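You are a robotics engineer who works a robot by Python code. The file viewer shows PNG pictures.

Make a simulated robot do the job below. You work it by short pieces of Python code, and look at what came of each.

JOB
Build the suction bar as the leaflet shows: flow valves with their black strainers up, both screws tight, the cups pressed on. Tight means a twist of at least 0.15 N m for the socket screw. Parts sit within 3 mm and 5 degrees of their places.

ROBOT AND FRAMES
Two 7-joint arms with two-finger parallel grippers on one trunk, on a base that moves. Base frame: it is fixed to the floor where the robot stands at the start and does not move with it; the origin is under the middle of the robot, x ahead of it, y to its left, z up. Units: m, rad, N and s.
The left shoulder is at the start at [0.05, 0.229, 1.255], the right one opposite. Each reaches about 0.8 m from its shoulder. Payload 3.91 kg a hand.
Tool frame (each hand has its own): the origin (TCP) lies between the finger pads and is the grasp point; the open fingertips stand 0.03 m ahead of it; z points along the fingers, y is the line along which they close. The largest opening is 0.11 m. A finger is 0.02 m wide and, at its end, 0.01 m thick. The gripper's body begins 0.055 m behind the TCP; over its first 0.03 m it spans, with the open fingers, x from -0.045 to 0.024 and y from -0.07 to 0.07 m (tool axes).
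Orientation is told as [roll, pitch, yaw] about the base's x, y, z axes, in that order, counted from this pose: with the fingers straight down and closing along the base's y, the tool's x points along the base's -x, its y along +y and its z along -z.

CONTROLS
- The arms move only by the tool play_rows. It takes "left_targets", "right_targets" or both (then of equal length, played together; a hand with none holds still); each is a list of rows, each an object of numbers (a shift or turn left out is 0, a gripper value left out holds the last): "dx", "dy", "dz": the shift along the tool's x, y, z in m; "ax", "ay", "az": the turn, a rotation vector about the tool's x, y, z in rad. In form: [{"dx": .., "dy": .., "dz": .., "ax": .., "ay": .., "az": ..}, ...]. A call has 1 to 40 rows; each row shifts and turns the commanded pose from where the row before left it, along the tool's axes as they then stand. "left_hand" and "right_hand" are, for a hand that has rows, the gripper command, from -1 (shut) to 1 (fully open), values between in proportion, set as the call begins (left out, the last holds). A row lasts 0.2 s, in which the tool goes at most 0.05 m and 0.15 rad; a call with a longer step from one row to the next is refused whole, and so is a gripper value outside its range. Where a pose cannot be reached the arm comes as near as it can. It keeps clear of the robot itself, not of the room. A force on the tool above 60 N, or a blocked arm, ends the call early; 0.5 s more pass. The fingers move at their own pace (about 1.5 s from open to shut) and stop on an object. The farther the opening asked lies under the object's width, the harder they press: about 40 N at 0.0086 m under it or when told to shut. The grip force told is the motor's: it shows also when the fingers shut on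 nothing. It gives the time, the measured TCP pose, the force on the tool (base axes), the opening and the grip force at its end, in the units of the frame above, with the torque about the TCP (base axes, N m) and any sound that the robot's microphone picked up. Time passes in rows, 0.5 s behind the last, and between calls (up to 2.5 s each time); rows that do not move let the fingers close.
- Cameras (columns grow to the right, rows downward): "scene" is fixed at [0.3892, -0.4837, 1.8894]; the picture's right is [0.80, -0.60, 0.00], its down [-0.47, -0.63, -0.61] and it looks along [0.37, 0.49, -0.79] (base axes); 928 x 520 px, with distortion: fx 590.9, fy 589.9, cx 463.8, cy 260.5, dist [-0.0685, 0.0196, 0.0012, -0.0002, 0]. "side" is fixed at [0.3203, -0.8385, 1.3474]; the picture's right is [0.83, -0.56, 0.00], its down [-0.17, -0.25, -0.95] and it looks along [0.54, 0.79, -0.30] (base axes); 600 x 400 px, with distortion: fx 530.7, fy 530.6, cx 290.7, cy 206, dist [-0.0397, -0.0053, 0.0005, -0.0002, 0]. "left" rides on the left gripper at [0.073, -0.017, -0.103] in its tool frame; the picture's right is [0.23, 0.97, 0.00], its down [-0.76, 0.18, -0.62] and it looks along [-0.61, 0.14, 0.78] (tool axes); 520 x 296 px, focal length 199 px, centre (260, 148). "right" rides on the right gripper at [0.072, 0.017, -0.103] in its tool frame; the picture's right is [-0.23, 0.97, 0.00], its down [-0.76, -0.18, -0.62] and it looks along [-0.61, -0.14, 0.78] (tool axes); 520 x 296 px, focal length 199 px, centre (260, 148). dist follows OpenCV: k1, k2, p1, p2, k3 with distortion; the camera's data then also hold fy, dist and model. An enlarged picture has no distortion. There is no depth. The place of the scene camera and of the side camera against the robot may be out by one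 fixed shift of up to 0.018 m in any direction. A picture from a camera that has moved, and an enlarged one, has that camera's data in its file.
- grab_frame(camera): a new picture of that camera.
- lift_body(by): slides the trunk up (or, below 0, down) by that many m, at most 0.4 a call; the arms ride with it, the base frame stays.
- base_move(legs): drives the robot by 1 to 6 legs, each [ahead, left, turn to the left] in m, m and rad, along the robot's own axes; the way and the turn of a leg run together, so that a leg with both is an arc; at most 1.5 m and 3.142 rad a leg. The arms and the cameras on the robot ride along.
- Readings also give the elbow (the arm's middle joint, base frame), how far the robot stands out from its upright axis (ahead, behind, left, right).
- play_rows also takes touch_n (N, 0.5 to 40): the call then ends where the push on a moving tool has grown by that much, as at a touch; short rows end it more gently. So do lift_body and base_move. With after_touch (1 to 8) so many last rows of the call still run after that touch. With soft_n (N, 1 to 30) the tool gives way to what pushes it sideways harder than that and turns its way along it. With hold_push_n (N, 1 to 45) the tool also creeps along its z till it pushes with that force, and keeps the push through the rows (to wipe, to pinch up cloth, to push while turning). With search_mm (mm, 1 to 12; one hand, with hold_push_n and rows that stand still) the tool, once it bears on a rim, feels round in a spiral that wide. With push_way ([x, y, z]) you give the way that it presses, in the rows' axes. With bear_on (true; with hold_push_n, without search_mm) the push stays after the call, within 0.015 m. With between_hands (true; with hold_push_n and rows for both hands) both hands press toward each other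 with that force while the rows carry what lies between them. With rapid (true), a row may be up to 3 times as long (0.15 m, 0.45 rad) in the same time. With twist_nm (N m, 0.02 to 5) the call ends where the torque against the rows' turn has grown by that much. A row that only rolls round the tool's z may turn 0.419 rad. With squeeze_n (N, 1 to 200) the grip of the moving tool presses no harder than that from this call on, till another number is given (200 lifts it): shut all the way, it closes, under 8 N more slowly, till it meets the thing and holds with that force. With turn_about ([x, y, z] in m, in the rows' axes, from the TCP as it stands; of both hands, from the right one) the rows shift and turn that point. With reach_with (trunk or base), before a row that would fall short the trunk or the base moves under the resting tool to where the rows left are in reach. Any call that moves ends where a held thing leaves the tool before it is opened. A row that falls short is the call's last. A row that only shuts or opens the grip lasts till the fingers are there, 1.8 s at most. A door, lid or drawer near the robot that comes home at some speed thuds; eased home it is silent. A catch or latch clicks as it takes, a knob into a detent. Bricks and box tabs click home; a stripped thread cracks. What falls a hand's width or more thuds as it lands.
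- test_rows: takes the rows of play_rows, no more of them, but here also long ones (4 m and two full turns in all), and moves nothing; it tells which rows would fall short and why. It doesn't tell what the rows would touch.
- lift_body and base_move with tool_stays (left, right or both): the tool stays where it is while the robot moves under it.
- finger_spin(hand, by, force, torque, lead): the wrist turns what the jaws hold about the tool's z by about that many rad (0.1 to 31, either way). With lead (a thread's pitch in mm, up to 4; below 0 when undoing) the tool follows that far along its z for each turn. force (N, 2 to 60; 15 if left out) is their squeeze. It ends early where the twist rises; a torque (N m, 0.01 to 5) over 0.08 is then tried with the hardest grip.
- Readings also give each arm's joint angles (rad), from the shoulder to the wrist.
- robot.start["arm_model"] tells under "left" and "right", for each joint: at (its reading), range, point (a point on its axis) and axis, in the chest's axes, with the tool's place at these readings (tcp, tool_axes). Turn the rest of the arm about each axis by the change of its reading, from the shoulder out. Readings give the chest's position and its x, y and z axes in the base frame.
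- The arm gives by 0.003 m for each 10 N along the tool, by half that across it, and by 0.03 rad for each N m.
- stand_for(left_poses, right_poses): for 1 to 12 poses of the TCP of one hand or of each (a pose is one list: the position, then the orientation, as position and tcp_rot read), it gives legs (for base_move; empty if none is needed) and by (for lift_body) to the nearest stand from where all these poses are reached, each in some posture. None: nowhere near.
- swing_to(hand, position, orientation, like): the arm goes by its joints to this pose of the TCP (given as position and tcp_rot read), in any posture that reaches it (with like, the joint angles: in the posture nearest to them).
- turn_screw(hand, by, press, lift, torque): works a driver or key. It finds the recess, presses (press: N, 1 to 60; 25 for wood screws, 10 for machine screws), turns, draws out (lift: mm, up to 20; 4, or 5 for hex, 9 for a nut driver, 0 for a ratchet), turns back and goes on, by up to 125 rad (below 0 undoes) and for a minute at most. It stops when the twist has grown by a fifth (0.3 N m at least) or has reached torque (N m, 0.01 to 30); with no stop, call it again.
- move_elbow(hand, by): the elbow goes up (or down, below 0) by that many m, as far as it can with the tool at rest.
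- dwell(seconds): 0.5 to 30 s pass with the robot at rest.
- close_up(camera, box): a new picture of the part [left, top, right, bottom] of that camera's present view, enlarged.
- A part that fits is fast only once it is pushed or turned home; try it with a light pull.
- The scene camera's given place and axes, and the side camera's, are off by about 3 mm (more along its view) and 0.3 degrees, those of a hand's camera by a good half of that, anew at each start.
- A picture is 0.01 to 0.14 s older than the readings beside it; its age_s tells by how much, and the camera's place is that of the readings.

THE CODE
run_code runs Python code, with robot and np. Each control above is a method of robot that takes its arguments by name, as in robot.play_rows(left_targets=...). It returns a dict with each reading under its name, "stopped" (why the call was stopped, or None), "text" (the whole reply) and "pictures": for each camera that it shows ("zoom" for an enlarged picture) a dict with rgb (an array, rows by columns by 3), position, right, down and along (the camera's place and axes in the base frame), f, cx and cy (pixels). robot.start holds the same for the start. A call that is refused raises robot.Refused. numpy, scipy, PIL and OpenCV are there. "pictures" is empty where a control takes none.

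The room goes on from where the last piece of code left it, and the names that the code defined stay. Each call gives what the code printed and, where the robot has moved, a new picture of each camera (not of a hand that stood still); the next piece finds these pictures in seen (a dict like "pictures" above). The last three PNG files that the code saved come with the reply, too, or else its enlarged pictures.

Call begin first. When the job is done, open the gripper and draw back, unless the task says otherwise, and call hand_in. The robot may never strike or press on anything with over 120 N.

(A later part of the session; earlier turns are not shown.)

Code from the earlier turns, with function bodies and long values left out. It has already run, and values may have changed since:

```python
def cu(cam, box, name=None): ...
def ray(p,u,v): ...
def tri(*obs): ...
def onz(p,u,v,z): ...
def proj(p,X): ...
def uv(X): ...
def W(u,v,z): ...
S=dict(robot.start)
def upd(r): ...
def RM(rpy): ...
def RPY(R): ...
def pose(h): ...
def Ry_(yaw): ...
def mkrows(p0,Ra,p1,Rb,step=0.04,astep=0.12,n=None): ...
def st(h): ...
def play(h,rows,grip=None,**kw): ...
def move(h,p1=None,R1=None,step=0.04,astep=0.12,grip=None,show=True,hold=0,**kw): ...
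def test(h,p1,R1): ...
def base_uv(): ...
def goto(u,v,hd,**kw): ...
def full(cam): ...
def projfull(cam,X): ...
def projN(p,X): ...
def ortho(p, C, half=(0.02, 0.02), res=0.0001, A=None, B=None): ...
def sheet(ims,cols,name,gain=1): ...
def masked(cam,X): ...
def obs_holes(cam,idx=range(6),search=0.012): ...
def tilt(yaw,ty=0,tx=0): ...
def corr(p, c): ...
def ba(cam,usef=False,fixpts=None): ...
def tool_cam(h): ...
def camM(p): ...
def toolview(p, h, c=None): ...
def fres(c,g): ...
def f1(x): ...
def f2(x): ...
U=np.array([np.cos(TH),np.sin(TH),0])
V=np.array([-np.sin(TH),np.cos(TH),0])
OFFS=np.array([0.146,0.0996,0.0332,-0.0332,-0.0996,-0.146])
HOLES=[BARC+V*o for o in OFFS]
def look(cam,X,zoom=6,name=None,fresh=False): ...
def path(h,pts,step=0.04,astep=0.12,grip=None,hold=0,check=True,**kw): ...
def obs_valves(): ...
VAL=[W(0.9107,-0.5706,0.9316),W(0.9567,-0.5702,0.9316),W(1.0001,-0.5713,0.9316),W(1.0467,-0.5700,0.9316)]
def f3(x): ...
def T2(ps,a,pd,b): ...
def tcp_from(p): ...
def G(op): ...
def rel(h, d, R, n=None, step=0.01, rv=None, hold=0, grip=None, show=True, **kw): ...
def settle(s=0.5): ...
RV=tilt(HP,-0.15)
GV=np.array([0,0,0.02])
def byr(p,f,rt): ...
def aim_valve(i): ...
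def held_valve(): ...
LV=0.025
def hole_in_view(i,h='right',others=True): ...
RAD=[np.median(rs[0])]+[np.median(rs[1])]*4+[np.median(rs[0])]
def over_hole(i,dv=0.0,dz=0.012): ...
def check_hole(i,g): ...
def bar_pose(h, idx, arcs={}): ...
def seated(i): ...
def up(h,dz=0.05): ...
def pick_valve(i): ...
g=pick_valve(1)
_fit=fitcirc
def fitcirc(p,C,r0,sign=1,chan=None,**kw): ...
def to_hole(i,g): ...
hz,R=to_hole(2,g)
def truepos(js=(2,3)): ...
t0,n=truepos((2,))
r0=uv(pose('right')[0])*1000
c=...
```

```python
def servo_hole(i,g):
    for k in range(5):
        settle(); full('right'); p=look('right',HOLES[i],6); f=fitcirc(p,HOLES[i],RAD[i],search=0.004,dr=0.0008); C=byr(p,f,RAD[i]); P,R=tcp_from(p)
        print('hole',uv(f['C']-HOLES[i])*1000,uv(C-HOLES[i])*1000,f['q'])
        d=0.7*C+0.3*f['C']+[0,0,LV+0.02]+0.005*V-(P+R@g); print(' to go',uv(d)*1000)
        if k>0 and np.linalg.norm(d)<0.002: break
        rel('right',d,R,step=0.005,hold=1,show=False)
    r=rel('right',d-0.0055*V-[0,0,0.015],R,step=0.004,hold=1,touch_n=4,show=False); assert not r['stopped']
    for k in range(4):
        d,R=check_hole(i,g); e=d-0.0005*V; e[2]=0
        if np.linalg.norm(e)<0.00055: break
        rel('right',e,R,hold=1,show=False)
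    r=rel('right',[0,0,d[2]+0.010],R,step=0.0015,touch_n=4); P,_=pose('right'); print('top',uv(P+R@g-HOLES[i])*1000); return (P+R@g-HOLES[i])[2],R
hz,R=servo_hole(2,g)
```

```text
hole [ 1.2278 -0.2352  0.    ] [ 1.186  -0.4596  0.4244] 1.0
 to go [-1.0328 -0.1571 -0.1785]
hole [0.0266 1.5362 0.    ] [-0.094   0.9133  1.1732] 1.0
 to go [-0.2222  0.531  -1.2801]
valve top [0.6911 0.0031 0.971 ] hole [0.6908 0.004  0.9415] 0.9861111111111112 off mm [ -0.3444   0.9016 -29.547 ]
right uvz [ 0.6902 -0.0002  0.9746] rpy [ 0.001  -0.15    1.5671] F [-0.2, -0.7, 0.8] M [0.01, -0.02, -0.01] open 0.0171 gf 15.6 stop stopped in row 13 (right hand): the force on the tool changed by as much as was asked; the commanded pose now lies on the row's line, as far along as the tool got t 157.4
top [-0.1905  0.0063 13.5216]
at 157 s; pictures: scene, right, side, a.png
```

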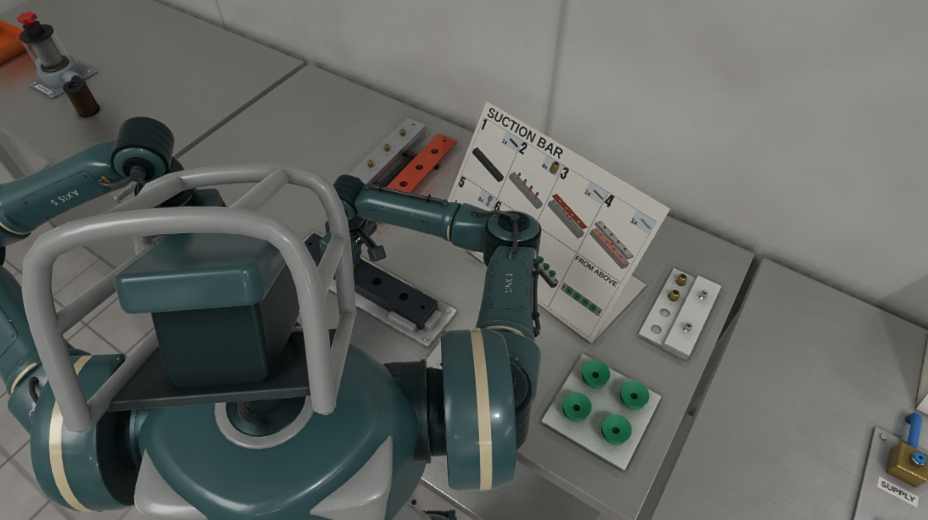

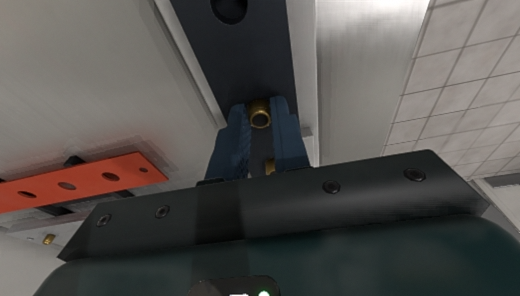

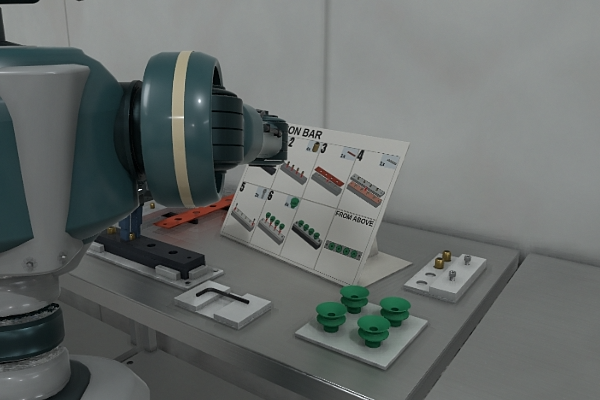

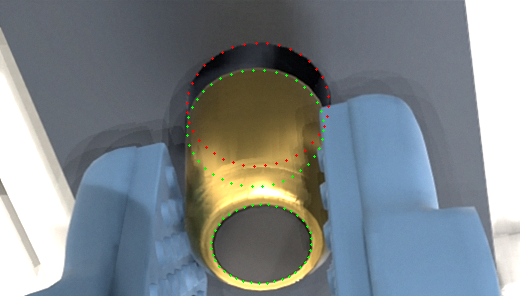

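```python
def release_valve(i,R):
    r=rel('right',[0,0,-0.004],R,step=0.001,touch_n=8)
    r=play('right',[{}],grip=G(0.032))
    rel('right',[0,0,0.03],R,step=0.01,hold=2); seated(i)
release_valve(2,R)
path('right',[up('right',0.05),(W(0.69,-0.3,1.06),RV)])
goto(0.280,-0.40,np.radians(40))
path('right',[(W(0.72,-0.60,1.05),RV),(W(0.94,-0.62,1.02),RV)])
print(test('right',VAL[3]-RV@GV,RV))
g=pick_valve(2)
```

```text
right uvz [ 0.6902 -0.0002  0.9745] rpy [ 0.002  -0.155   1.5671] F [0.5, -1.4, 7.3] M [-0.01, -0.04, 0.01] open 0.0171 gf 15.0 stop None t 158.4
right uvz [ 0.6898 -0.0007  0.9997] rpy [ 0.001  -0.15    1.5671] F [-1.0, -0.6, -0.2] M [0.03, 0.02, -0.02] open 0.0316 gf 0.0 stop None t 160.5
strainer [ 0.6736  1.9658 13.    ] [ 0.7299  2.2712 12.5261] 1.0
right uvz [ 0.693  -0.3005  1.0598] rpy [-0.001  -0.156   1.5781] F [0.3, 0.5, 0.3] M [0.0, 0.03, -0.01] open 0.0316 gf 0.0 stop None t 163.5
   elbow [ 0.7213 -0.6271  1.2358] q [1.347, 1.306, -1.356, 2.402, 1.504, -1.457, 0.159]
base [ 0.2794 -0.4105  0.6991] None [0.377, 0.295, 0.507, 0.584]
right uvz [ 0.9401 -0.6191  1.0205] rpy [ 0.002  -0.151   1.5731] F [-0.3, -0.4, -0.1] M [0.0, 0.01, 0.01] open 0.0316 gf 0.0 stop None t 168.4
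   elbow [ 0.6766 -0.7829  1.2506] q [1.223, 1.595, -1.37, 1.433, 1.735, -1.353, -1.063]
every row is in reach
right uvz [ 1.0017 -0.5765  0.9774] rpy [-0.001  -0.153   1.5671] F [-0.4, -0.4, -0.3] M [0.0, -0.01, -0.04] open 0.0331 gf 0.0 stop None t 170.1
   elbow [ 0.7267 -0.7171  1.2275] q [1.225, 1.304, -1.424, 1.065, 1.723, -1.299, -1.148]
valve [ 1.001  -0.5709  0.9316] 5.686 1.0 to go [-0.0012  0.0027 -0.0279]
right uvz [ 0.999  -0.5737  0.9484] rpy [-0.001  -0.153   1.5671] F [0.2, 0.7, 0.4] M [0.02, 0.02, -0.02] open 0.0331 gf 0.0 stop None t 172.3
valve [ 1.0002 -0.5725  0.9316] 5.665 1.0 to go [ 0.0006 -0.0009  0.0001]
right uvz [ 0.9999 -0.5737  0.9489] rpy [-0.001  -0.153   1.5671] F [0.1, -0.4, 0.0] M [0.03, 0.03, -0.02] open 0.0171 gf 15.1 stop None t 174.9
right uvz [ 1.0015 -0.574   0.9846] rpy [-0.001  -0.153   1.5671] F [0.1, -0.2, 0.3] M [0.0, -0.03, -0.06] open 0.0171 gf 15.4 stop None t 176.4
held [0.0001 0.0001 0.0198] [0.     0.0001 0.02  ] 0.005769932932855928 1.0
at 177 s; pictures: scene, right, left, side, 428_zoom.png, 432_zoom.png, 438_zoom.png
```

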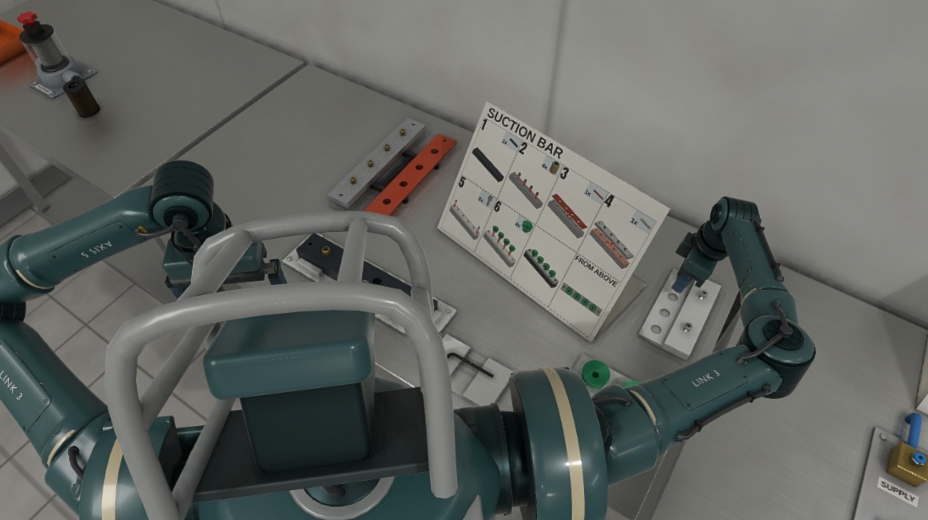

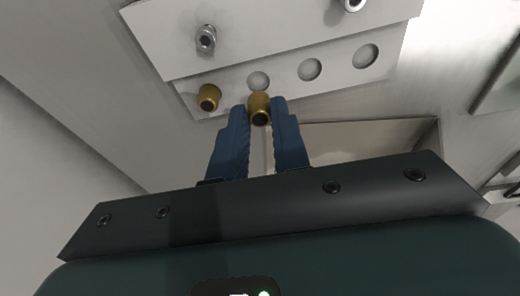

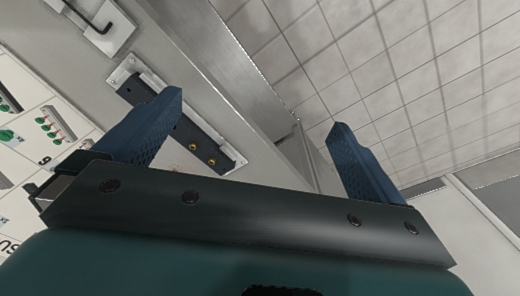

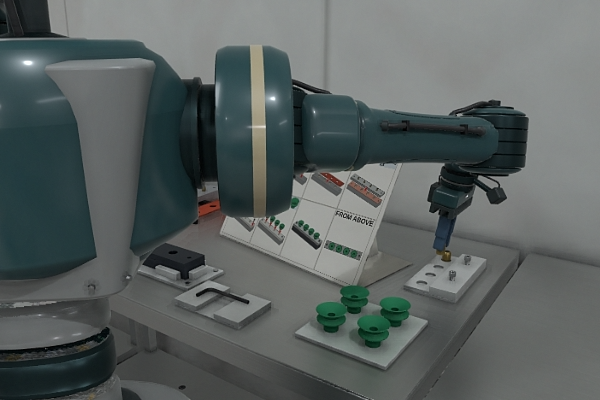

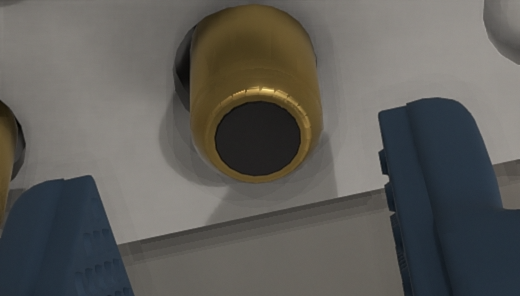

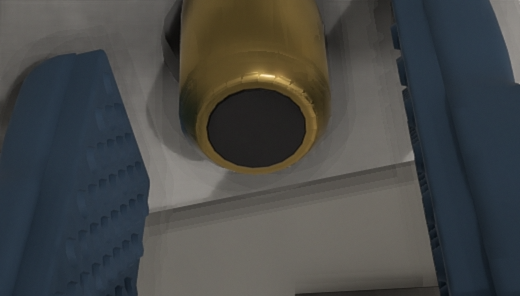

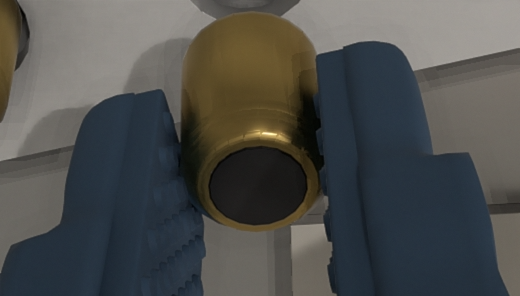

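```python
path('right',[(W(0.98,-0.62,1.02),RV),(W(0.74,-0.60,1.04),RV),(W(0.72,-0.45,1.04),RV),(W(0.69,-0.2,1.04),RV),(over_hole(3,0.006,0.025),RV)],hold=2)
hz,R=servo_hole(3,g)
if hz<0.0165: release_valve(3,R)
```

```text
right uvz [ 0.6908 -0.0606  1.0085] rpy [-0.003  -0.146   1.5741] F [-0.1, 0.1, -0.3] M [0.02, 0.0, -0.04] open 0.0171 gf 15.0 stop None t 182.3
   elbow [ 0.7236 -0.3875  1.1973] q [1.375, 0.188, -1.457, 1.244, 1.337, -1.436, 0.169]
hole [0.1896 0.9101 0.    ] [0.0393 0.1106 1.567 ] 1.0
 to go [-1.0264 -0.5142 -2.9772]
hole [-0.563   0.6935  0.    ] [-0.6803  0.1335  1.0828] 0.9861111111111112
 to go [ 0.8531 -0.6759 -0.1778]
valve top [ 0.6903 -0.0639  0.971 ] hole [ 0.6909 -0.0631  0.9415] 0.9722222222222222 off mm [  0.6799   0.7688 -29.5157]
valve top [ 0.6909 -0.0622  0.9716] hole [ 0.6906 -0.0623  0.9415] 0.8055555555555556 off mm [ -0.2314  -0.0759 -30.0788]
valve top [ 0.6908 -0.0623  0.9714] hole [ 0.6906 -0.0624  0.9415] 0.8333333333333334 off mm [ -0.2179  -0.0253 -29.9668]
valve top [ 0.6899 -0.0636  0.9718] hole [ 0.6899 -0.0627  0.9415] 0.7916666666666666 off mm [  0.0631   0.911  -30.2984]
right uvz [ 0.6902 -0.0674  0.9748] rpy [-0.003  -0.149   1.5761] F [0.0, 0.9, 1.0] M [0.04, 0.04, -0.01] open 0.0171 gf 14.6 stop stopped in row 14 (right hand): the force on the tool changed by as much as was asked; the commanded pose now lies on the row's line, as far along as the tool got t 192.4
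top [-0.1944 -1.4714 13.7176]
right uvz [ 0.6901 -0.0675  0.9747] rpy [-0.004  -0.154   1.5741] F [-0.4, 0.8, 6.1] M [0.03, 0.05, 0.0] open 0.0171 gf 14.7 stop None t 193.3
right uvz [ 0.6895 -0.0688  0.9996] rpy [-0.001  -0.151   1.5711] F [0.4, 0.4, -0.1] M [-0.01, 0.02, 0.02] open 0.0319 gf 0.1 stop None t 195.4
strainer [ 0.4925  0.9961 13.    ] [ 0.614   1.6323 12.0186] 1.0
at 196 s; pictures: scene, right, side, a.png
```

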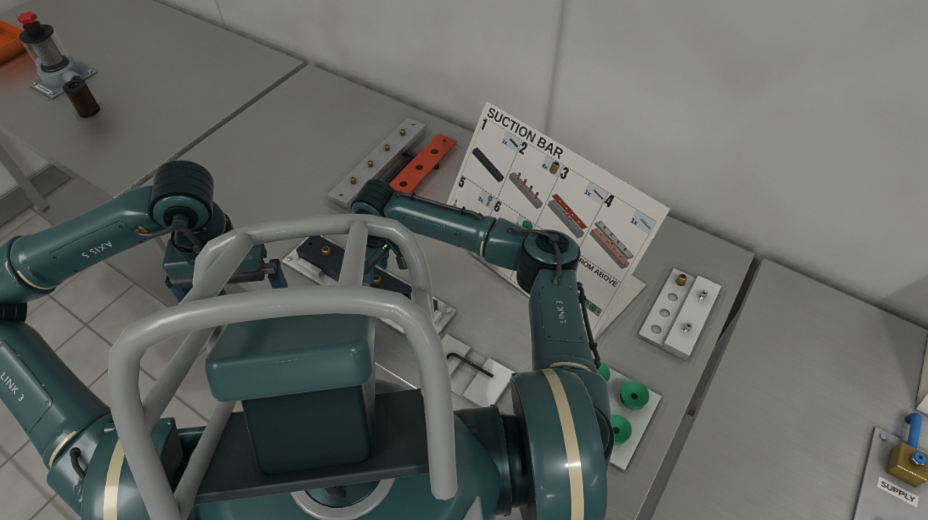

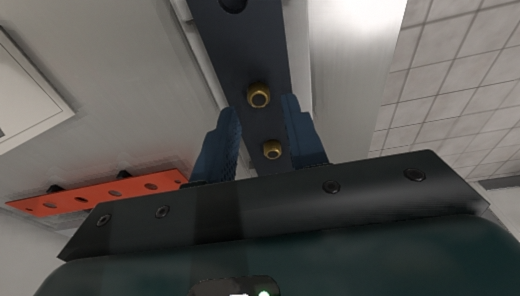

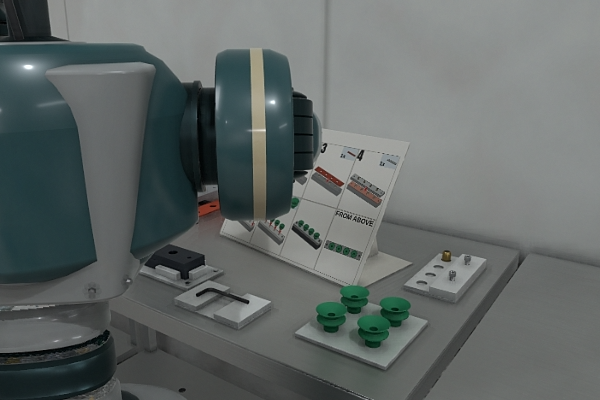

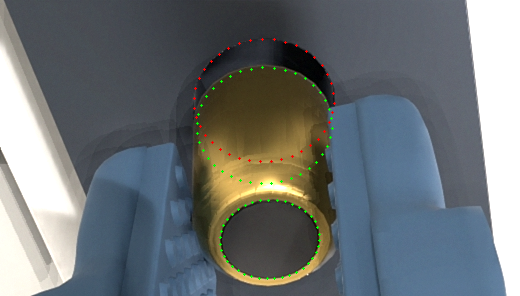

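```python
path('right',[up('right',0.04),(W(0.69,-0.2,1.05),RV),(W(0.72,-0.45,1.05),RV),(W(0.74,-0.60,1.05),RV),(W(0.99,-0.63,1.02),RV)])
g=pick_valve(3)
```

```text
right uvz [ 0.9902 -0.6289  1.0231] rpy [ 0.005  -0.152   1.5731] F [0.0, -0.5, 0.2] M [-0.01, -0.03, 0.01] open 0.0319 gf 0.0 stop None t 201.2
   elbow [ 0.7091 -0.7496  1.2435] q [1.344, 1.44, -1.454, 1.117, 1.737, -1.41, -1.22]
right uvz [ 1.0465 -0.5747  0.9748] rpy [ 0.001  -0.145   1.5651] F [0.4, -0.5, -0.2] M [0.04, -0.02, -0.01] open 0.0331 gf 0.0 stop None t 202.8
   elbow [ 0.7548 -0.6589  1.2074] q [1.288, 1.1, -1.426, 0.668, 1.721, -1.368, -1.333]
valve [ 1.0471 -0.5705  0.9316] 5.664 1.0 to go [ 0.001   0.0023 -0.0255]
right uvz [ 1.0462 -0.5714  0.9507] rpy [ 0.001  -0.146   1.5651] F [-0.6, 0.3, 0.2] M [0.02, -0.01, 0.0] open 0.0331 gf 0.1 stop None t 204.9
valve [ 1.0464 -0.5694  0.9316] 5.724 1.0 to go [ 0.0006 -0.001  -0.001 ]
right uvz [ 1.0472 -0.5737  0.9469] rpy [ 0.001  -0.146   1.5651] F [-0.5, 0.0, 0.2] M [-0.02, -0.02, 0.01] open 0.0169 gf 15.6 stop None t 207.5
right uvz [ 1.0487 -0.5729  0.9823] rpy [ 0.001  -0.145   1.5651] F [-1.0, -0.1, 0.9] M [-0.02, 0.02, 0.01] open 0.0169 gf 15.1 stop None t 209.0
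held [-0.0004  0.      0.0188] [-0.0012 -0.0001  0.0202] 0.005825647478552724 1.0
at 210 s; pictures: scene, right, side, 479_zoom.png, 483_zoom.png, 489_zoom.png
```

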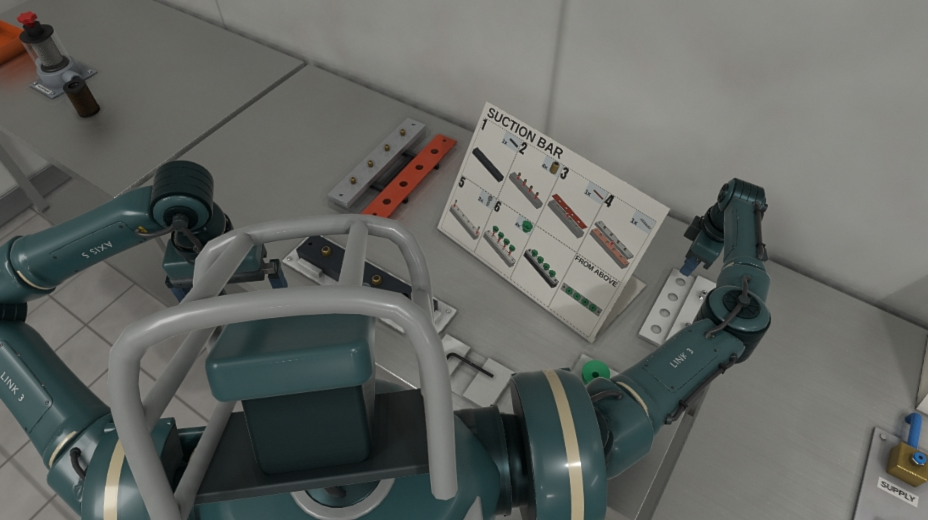

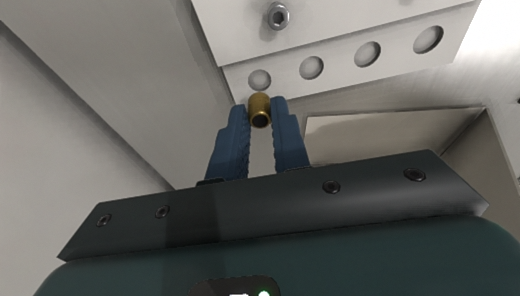

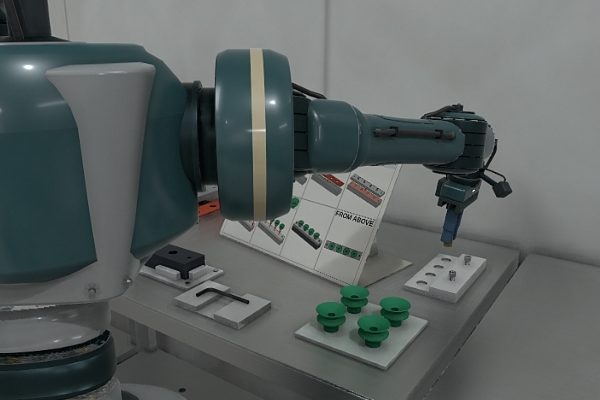

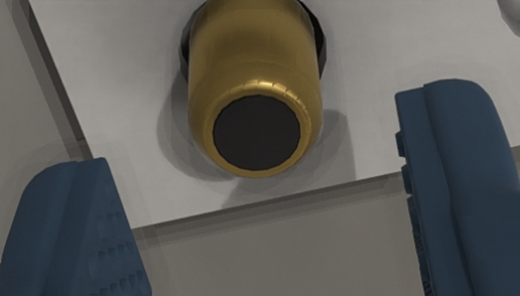

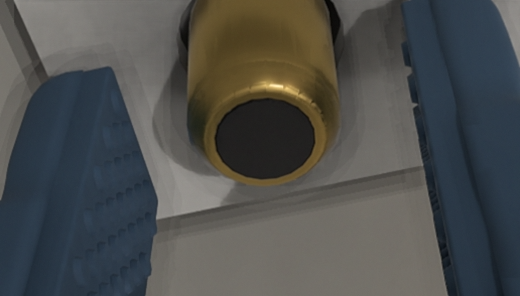

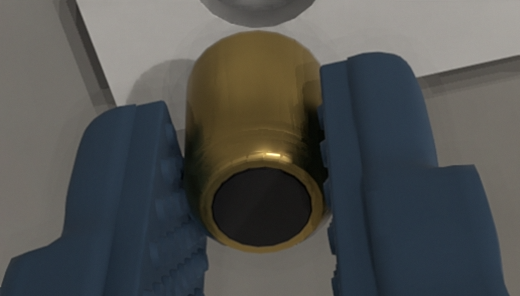

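```python
path('right',[(W(1.02,-0.63,1.02),RV),(W(0.74,-0.60,1.04),RV),(W(0.72,-0.45,1.04),RV),(W(0.69,-0.2,1.04),RV),(over_hole(4,0.006,0.025),RV)],hold=2)
hz,R=servo_hole(4,g)
if hz<0.0165: release_valve(4,R)
```

```text
right uvz [ 0.6895 -0.1241  1.0107] rpy [-0.009  -0.149   1.5771] F [0.8, 0.0, 0.0] M [-0.04, -0.01, 0.0] open 0.0169 gf 15.9 stop None t 214.7
   elbow [ 0.7504 -0.4469  1.1948] q [1.365, 0.4, -1.461, 1.566, 1.333, -1.457, 0.276]
hole [-0.6247  1.1058  0.    ] [-0.6868  0.8176  0.5883] 0.9583333333333334
 to go [ 0.7953 -3.282  -6.2575]
hole [0.6148 2.0002 0.    ] [0.4093 0.969  1.8879] 0.8194444444444444
 to go [0.2079 1.6535 0.8917]
valve top [ 0.6887 -0.1308  0.9717] hole [ 0.6896 -0.1288  0.9415] 0.7916666666666666 off mm [  0.813    1.9891 -30.2432]
valve top [ 0.6914 -0.1294  0.9729] hole [ 0.6915 -0.1272  0.9415] 0.9166666666666666 off mm [  0.0579   2.1494 -31.4571]
valve top [ 0.6909 -0.1286  0.9715] hole [ 0.6906 -0.1287  0.9415] 0.9444444444444444 off mm [ -0.2414  -0.1035 -29.9768]
valve top [ 0.6909 -0.1288  0.9714] hole [ 0.6906 -0.1288  0.9415] 0.9444444444444444 off mm [ -0.3631  -0.0072 -29.973 ]
right uvz [ 0.69   -0.1325  0.9737] rpy [-0.009  -0.147   1.5771] F [0.7, -0.3, 1.1] M [-0.04, 0.0, 0.0] open 0.0169 gf 15.6 stop stopped in row 14 (right hand): the force on the tool changed by as much as was asked; the commanded pose now lies on the row's line, as far along as the tool got t 225.3
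top [-0.2958  0.2901 13.6584]
right uvz [ 0.69   -0.1325  0.9737] rpy [-0.004  -0.147   1.5751] F [0.9, -1.1, 7.2] M [-0.12, 0.0, 0.01] open 0.0169 gf 14.9 stop None t 226.3
right uvz [ 0.6901 -0.1309  0.9997] rpy [-0.008  -0.149   1.5781] F [0.6, 0.0, 0.4] M [-0.01, 0.03, 0.0] open 0.0319 gf 0.0 stop None t 228.4
strainer [ 0.7496  1.9744 13.    ] [ 0.8753  2.6812 11.8987] 1.0
at 229 s; pictures: scene, right, side, a.png
```

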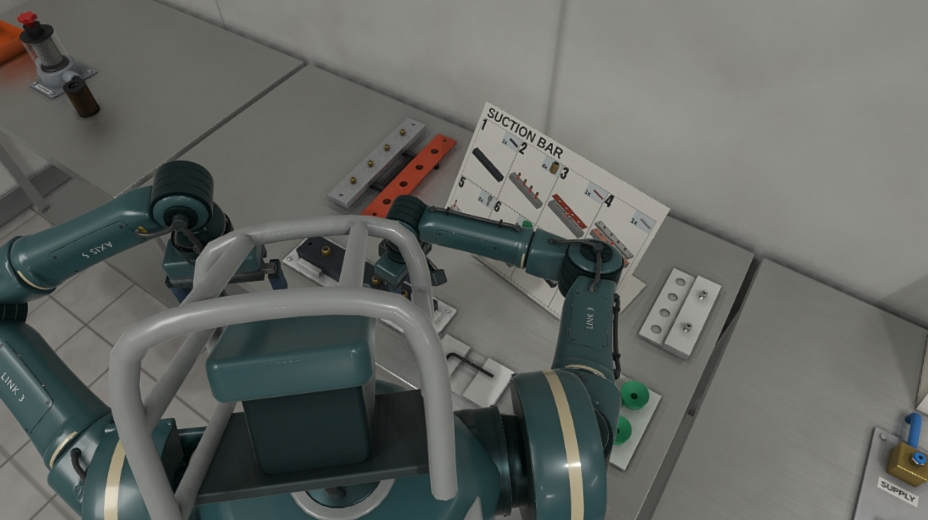

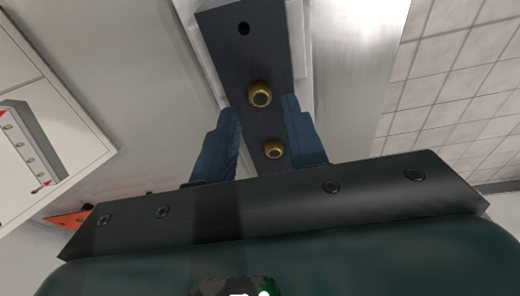

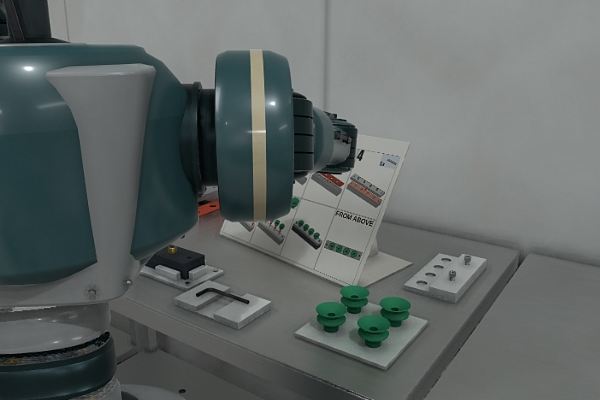

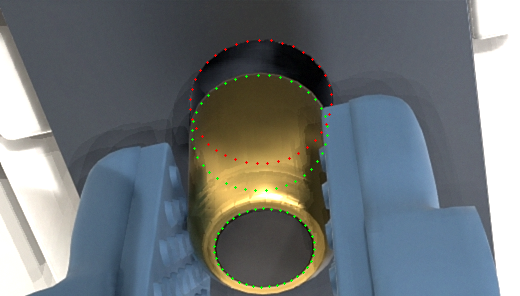

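```python
path('right',[up('right',0.06),(W(0.66,-0.32,1.10),Ry_(0.6))],grip=1)
goto(0.27,0.22,np.radians(40)); st('right')
path('right',[(W(0.80,0.15,1.08),Ry_(0.2)),(W(0.95,0.12,1.05),Ry_(0))],hold=2)
settle(); full('right'); p=look('right',W(0.95,0.12,0.92),2.2,'a.png')
```

```text
right uvz [ 0.6596 -0.3219  1.0992] rpy [0.     0.005  0.5951] F [-0.1, -0.1, 0.5] M [0.03, 0.01, 0.01] open 0.1095 gf 0.1 stop None t 231.6
   elbow [ 0.7746 -0.5943  1.231 ] q [1.447, 0.894, -1.283, 2.231, 1.63, -1.77, 1.435]
base [0.2893 0.2205 0.6991] None [0.393, 0.295, 0.505, 0.523]
right uvz [0.6665 0.3083 1.0998] rpy [-0.001   0.003   0.5971] F [-0.2, -0.1, -0.3] M [-0.01, -0.01, -0.01] open 0.1095 gf 0.0 stop None t 236.4
right uvz [0.95   0.1226 1.0513] rpy [-0.002   0.001   0.0001] F [0.3, -0.6, 0.4] M [-0.02, -0.02, 0.02] open 0.1095 gf 0.1 stop None t 238.9
   elbow [ 0.7361 -0.0863  1.233 ] q [1.265, 1.318, -1.229, 1.473, 1.491, -1.611, 0.841]
at 239 s; pictures: scene, right, left, side, a.png
```

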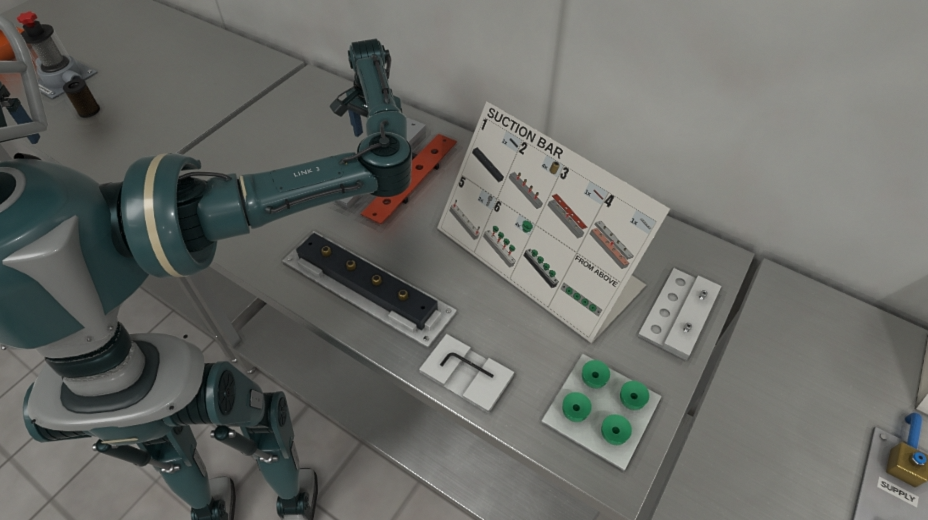

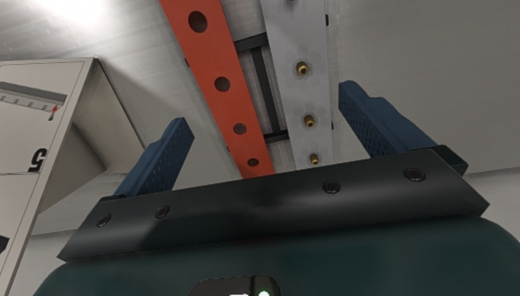

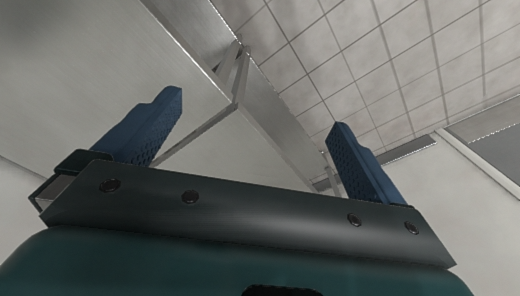

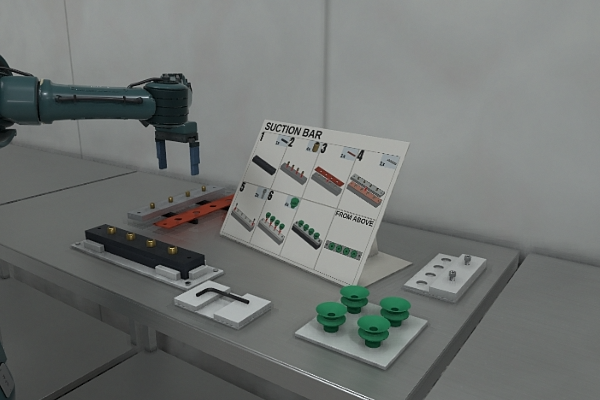

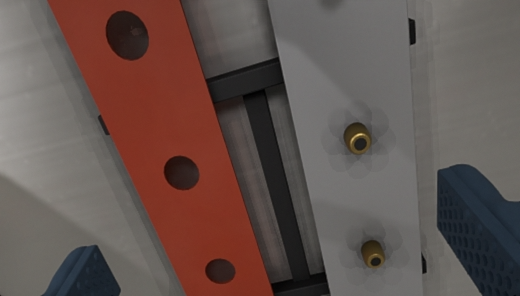

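```python
full('side'); full('scene')
a=look('side',HOLES[2]*0.5+HOLES[3]*0.5,3.5); b=look('side',W(0.88,0.10,0.92),6)
for i in range(1,5):
    obs=[]
    for cam in('scene','side'):
        p=look(cam,HOLES[i],6); f=fitcirc(p,HOLES[i]+[0,0,0.0135],0.00576,search=0.004,chan=[1,0,0],dr=0.0008,fixr=True); obs.append((p,*f['px']))
    X,e=tri(*obs); print('valve',i,uv(X-HOLES[i])*1000,e)
red=lambda a:np.clip(a[...,0]-0.5*(a[...,1]+a[...,2]),0,255)
GH=[W(0.8452,0.0708,0.918),W(0.8914,0.0724,0.918),W(0.9573,0.0746,0.918),W(1.0225,0.0762,0.918),W(1.0897,0.0787,0.918),W(1.1355,0.0803,0.918)]
GR=[0.005,0.0101,0.0101,0.0101,0.0101,0.005]
GO=[]
def obs_gasket():
    settle(); full('right')
    for i,X in enumerate(GH):
        if masked('right',X): continue
        p=look('right',X,5); f=fitcirc(p,X,GR[i],search=0.005,chan=red)
        if f: print(i,uv(f['C']),round(f['r']*1000,2),f['q']); GO.append((i,p,f))
obs_gasket()
pz=look('right',W(0.99,0.12,0.915),2.0)
o1=ortho(pz,W(0.97,0.12,0.918),(0.1,0.1),0.00033)
path('right',[(W(0.99,0.10,1.02),tilt(0,0.25))],hold=2); obs_gasket()
path('right',[(W(0.92,0.09,1.0),tilt(0,0))],hold=2); obs_gasket()
path('right',[(W(0.97,0.09,1.02),tilt(1.2,0))],hold=2); obs_gasket()
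pz=look('right',W(0.99,0.12,0.915),3)
sheet([a['rgb'],b['rgb']],2,'a.png',1.3); sheet([o1,pz['rgb']],2,'b.png',1.3)
for i in range(6):
    o=[(p,*f['px']) for j,p,f in GO if j==i and f['q']>0.7]
    if len(o)>1: X,e=tri(*o); print(i,uv(X),e)
```

```text
valve 1 [-0.3622 -0.2398 13.3088] [np.float64(0.01), np.float64(0.01)]
valve 2 [-0.087   0.1314 13.1049] [np.float64(0.0), np.float64(0.0)]
valve 3 [-0.8241 -0.6925 13.3104] [np.float64(0.07), np.float64(0.07)]
valve 4 [-0.8268  0.3333 13.2871] [np.float64(0.04), np.float64(0.04)]
1 [0.8904 0.0721 0.918 ] 9.7 1.0
2 [0.9565 0.0743 0.918 ] 9.7 0.9027777777777778
3 [1.0226 0.0765 0.918 ] 9.7 0.9166666666666666
4 [1.0888 0.0787 0.918 ] 9.68 0.9166666666666666
right uvz [0.9899 0.0995 1.0176] rpy [ 0.001   0.256  -0.0009] F [0.2, -0.6, -0.6] M [-0.01, -0.02, 0.01] open 0.1095 gf 0.0 stop None t 241.3
   elbow [ 0.7615 -0.0246  1.2136] q [1.283, 1.087, -1.246, 0.897, 1.548, -1.765, 0.501]
2 [0.9579 0.0755 0.918 ] 9.63 1.0
3 [1.0237 0.0776 0.918 ] 9.63 0.8611111111111112
right uvz [0.9194 0.0902 1.0003] rpy [-0.002  -0.001  -0.0009] F [0.1, -0.8, -0.1] M [0.0, 0.02, -0.02] open 0.1095 gf 0.1 stop None t 243.1
   elbow [ 0.7086 -0.1188  1.2342] q [1.094, 1.45, -1.244, 1.614, 1.506, -1.428, 0.86]
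1 [0.8908 0.0722 0.918 ] 9.66 0.9027777777777778
2 [0.9566 0.0744 0.918 ] 9.68 0.9583333333333334
right uvz [0.9711 0.0891 1.0193] rpy [ 0.     -0.006   1.2051] F [-0.9, -0.1, 0.0] M [0.0, -0.04, -0.04] open 0.1095 gf 0.1 stop None t 246.2
   elbow [ 0.7305 -0.094   1.2293] q [1.131, 1.333, -1.175, 1.365, 1.482, -1.513, -0.492]
1 [0.893  0.0718 0.918 ] 9.79 0.625
2 [0.959  0.0741 0.918 ] 9.68 0.8333333333333334
3 [1.0252 0.0764 0.918 ] 9.74 1.0
1 [0.8903 0.0727 0.9202] [np.float64(0.03), np.float64(0.03)]
2 [0.9582 0.0743 0.9155] [np.float64(1.15), np.float64(0.7), np.float64(0.3), np.float64(1.21)]
3 [1.0247 0.0766 0.9162] [np.float64(1.12), np.float64(0.74), np.float64(1.23)]
at 247 s; pictures: scene, right, side, a.png, b.png
```

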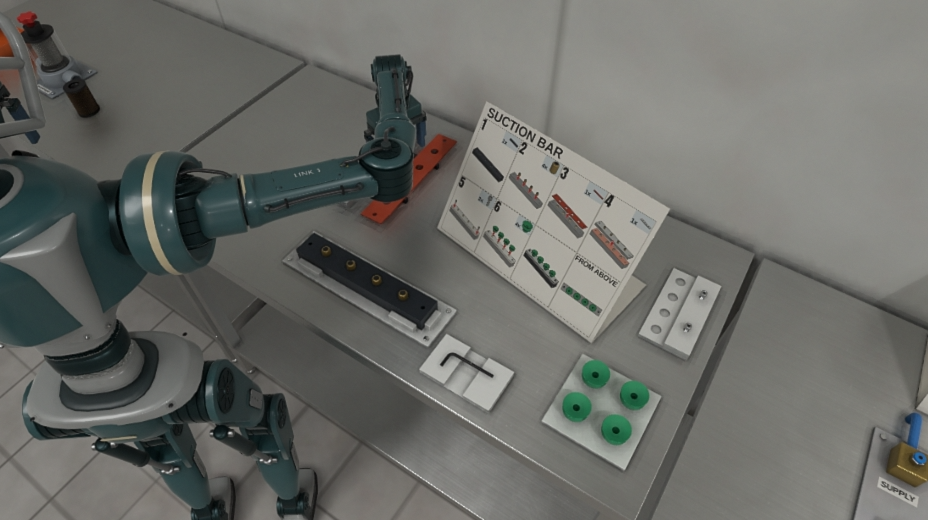

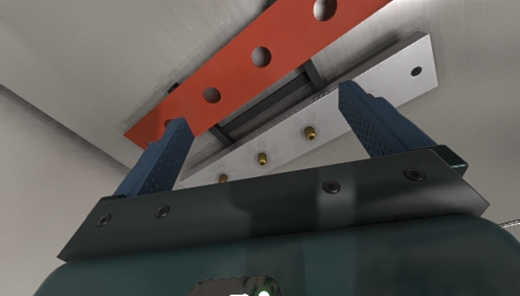

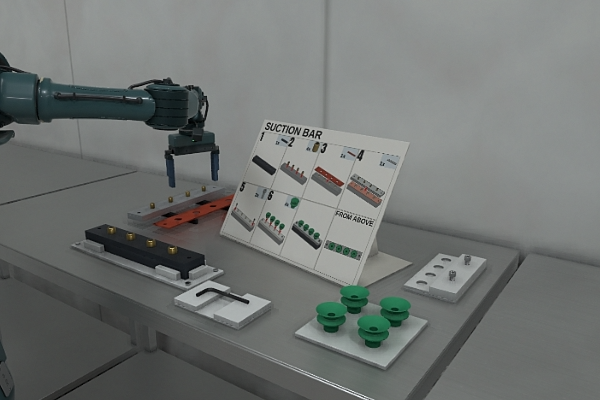

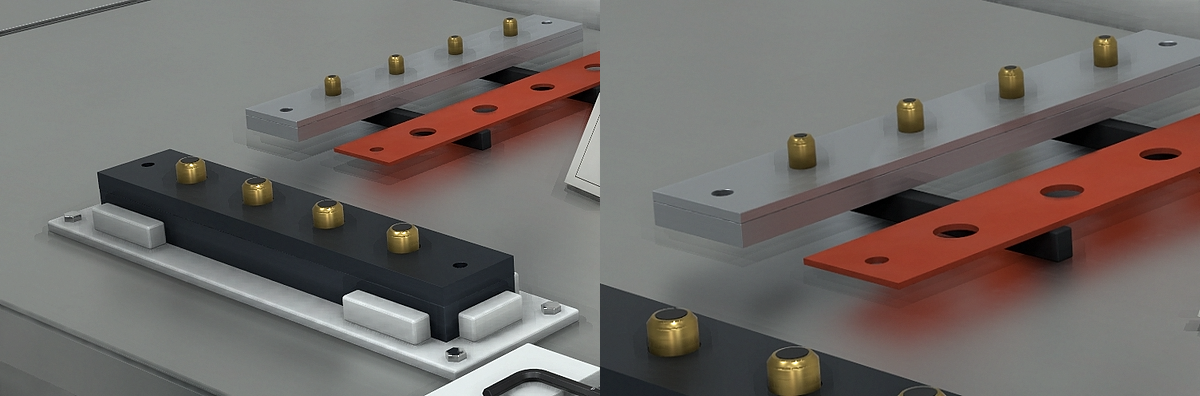

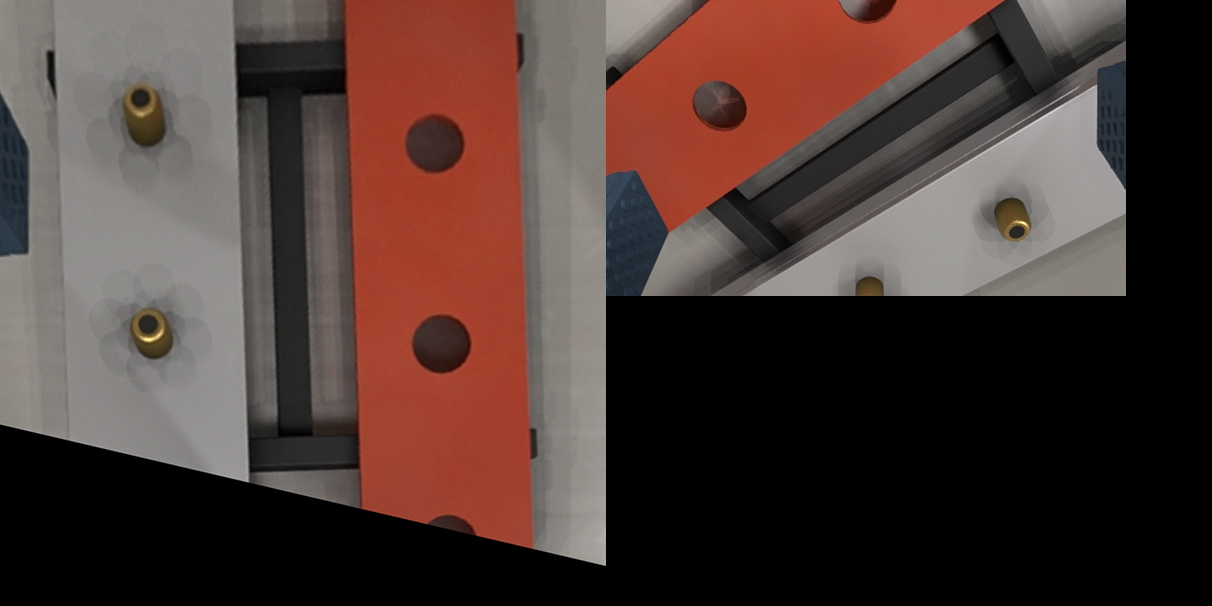

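```python
GYAW=0.0332; GC=W(0.990,0.0754,0.9172); eg=np.cos(GYAW)*U+np.sin(GYAW)*V
GH=[GC-eg*o for o in OFFS]; GR=[0.005]+[0.00973]*4+[0.005]
RG=Ry_(GYAW); GG=np.array([0,0,0.025])
def gasket_seen(js=(2,3),GHs=None,search=0.004):
    settle(); full('right'); ob=[]
    for j in js:
        X=(GH if GHs is None else GHs)[j]; p=look('right',X,6); f=fitcirc(p,X,GR[j],search=search,chan=red,dr=0.001)
        print('  hole',j,uv(f['C']),round(f['r']*1000,3),round(f['q'],2)); ob.append((j,p,f))
    P,R=tcp_from(ob[0][1]); cam=ob[0][1]['position']
    A,B=ob[0][2]['C'],ob[-1][2]['C']; s=abs(OFFS[js[0]]-OFFS[js[-1]])/np.linalg.norm(A-B)
    A,B=cam+(A-cam)*s,cam+(B-cam)*s; return A,B,P,R,s
path('right',[(W(0.98,0.08,1.02),RG),(GC-RG@GG+[0,0,0.03],RG)],grip=G(0.068),hold=2,step=0.02)
for k in range(2):
    A,B,P,R,s=gasket_seen(); c=(A+B)/2; d=c-(P+R@GG); e=R.T@(B-A); ya=np.arctan2(e[1],-e[0]); print(uv(d)*1000,'yaw',ya,s)
    if k==0: rel('right',d+[0,0,0.014],R,step=0.005,rv=[0,0,ya],hold=2)
```

```text
right uvz [0.9898 0.0766 0.9731] rpy [-0.001   0.004   0.0291] F [0.1, -0.9, -0.3] M [-0.02, 0.01, -0.03] open 0.0672 gf 0.1 stop None t 250.0
   elbow [ 0.7372 -0.0792  1.2096] q [1.019, 1.26, -1.133, 1.201, 1.456, -1.429, 0.581]
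  hole 2 [0.9571 0.0749 0.9172] 9.732 0.9
  hole 3 [1.0232 0.0772 0.9172] 9.763 1.0
[  1.392   -0.2373 -31.952 ] yaw 0.003291562226363774 1.0037848805627259
right uvz [0.9905 0.0735 0.9556] rpy [0.     0.002  0.0401] F [0.0, 0.1, 0.6] M [-0.02, 0.02, 0.01] open 0.0672 gf 0.1 stop None t 251.8
  hole 2 [0.9572 0.0737 0.9172] 9.804 0.89
  hole 3 [1.0238 0.0761 0.9172] 9.851 1.0
[ -0.0067   0.4555 -13.7748] yaw -0.005434527125159083 0.9958926965971053
at 252 s; pictures: scene, right, side, 579_zoom.png, 583_zoom.png, 584_zoom.png
```

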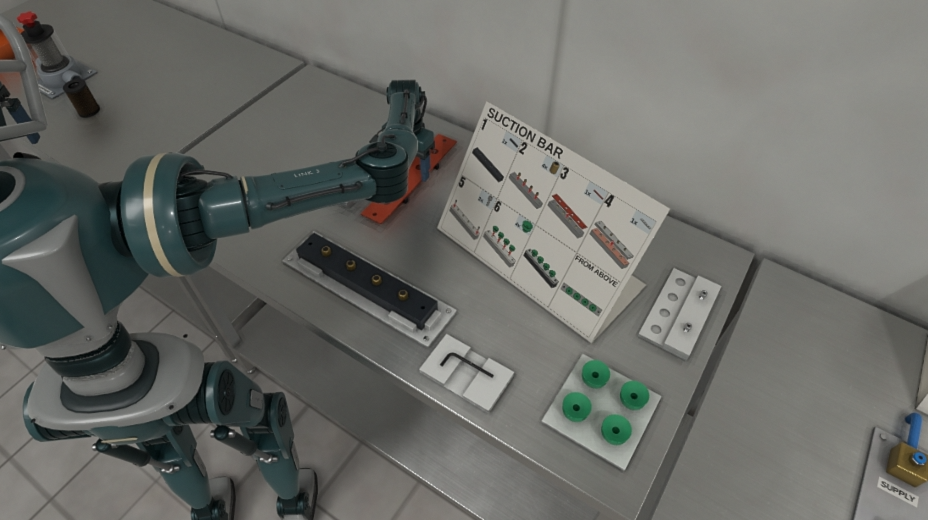

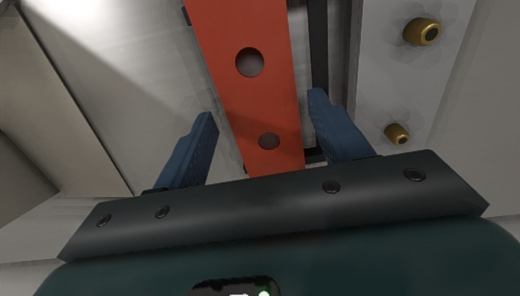

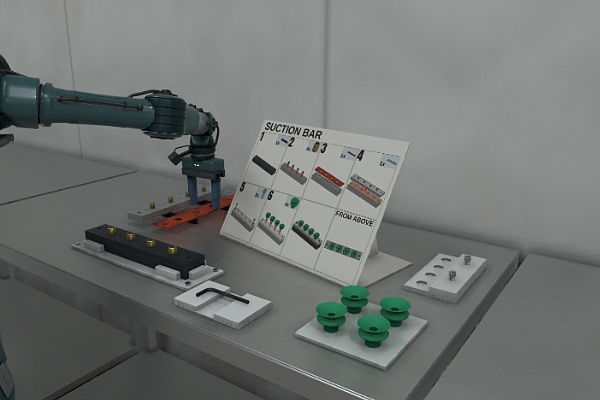

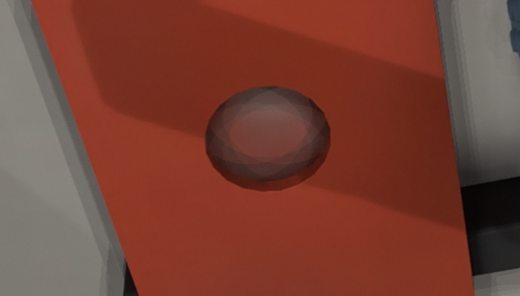

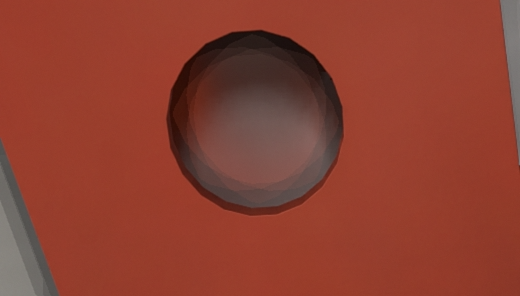

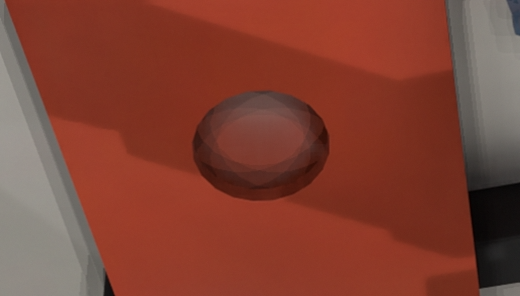

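```python
r=rel('right',d,R,step=0.003,rv=[0,0,ya*0.6],hold=2,touch_n=4)
A,B,P,R,s=gasket_seen(); c=(A+B)/2; d=c-(P+R@GG); e=R.T@(B-A); ya=np.arctan2(e[1],-e[0]); print(uv(d)*1000,'yaw',ya,s)
if np.linalg.norm(d)>0.001: rel('right',d,R,hold=2)
play('right',[{}],grip=-1,squeeze_n=18); st('right')
A,B,P,R,s=gasket_seen(); print(R.T@(A-P),R.T@(B-P))
q=look('side',GC,6,fresh=True)
```

```text
right uvz [0.9904 0.0741 0.9402] rpy [0.     0.002  0.0401] F [0.6, 0.2, 0.4] M [-0.02, 0.01, -0.02] open 0.0672 gf 0.1 stop None t 253.9
  hole 2 [0.9572 0.0743 0.9172] 9.801 0.92
  hole 3 [1.0238 0.0765 0.9172] 9.847 1.0
[0.6605 1.6034 0.8013] yaw -0.005975894007556038 0.9956201773737614
right uvz [0.9906 0.075  0.9414] rpy [0.     0.002  0.0381] F [0.2, -0.5, 0.4] M [0.04, 0.0, 0.0] open 0.0672 gf 0.2 stop None t 255.1
right uvz [0.9908 0.0751 0.9415] rpy [0.001  0.004  0.0331] F [-0.1, -0.1, 0.8] M [-0.03, -0.01, 0.03] open 0.0552 gf 14.9 stop None t 256.3
  hole 2 [0.9571 0.0746 0.9172] 9.737 0.92
  hole 3 [1.0232 0.0768 0.9172] 9.763 1.0
[ 0.033  -0.0001  0.0257] [-0.0334 -0.0001  0.0253]
at 257 s; pictures: scene, right, side, 595_zoom.png, 596_zoom.png, 598_zoom.png
```

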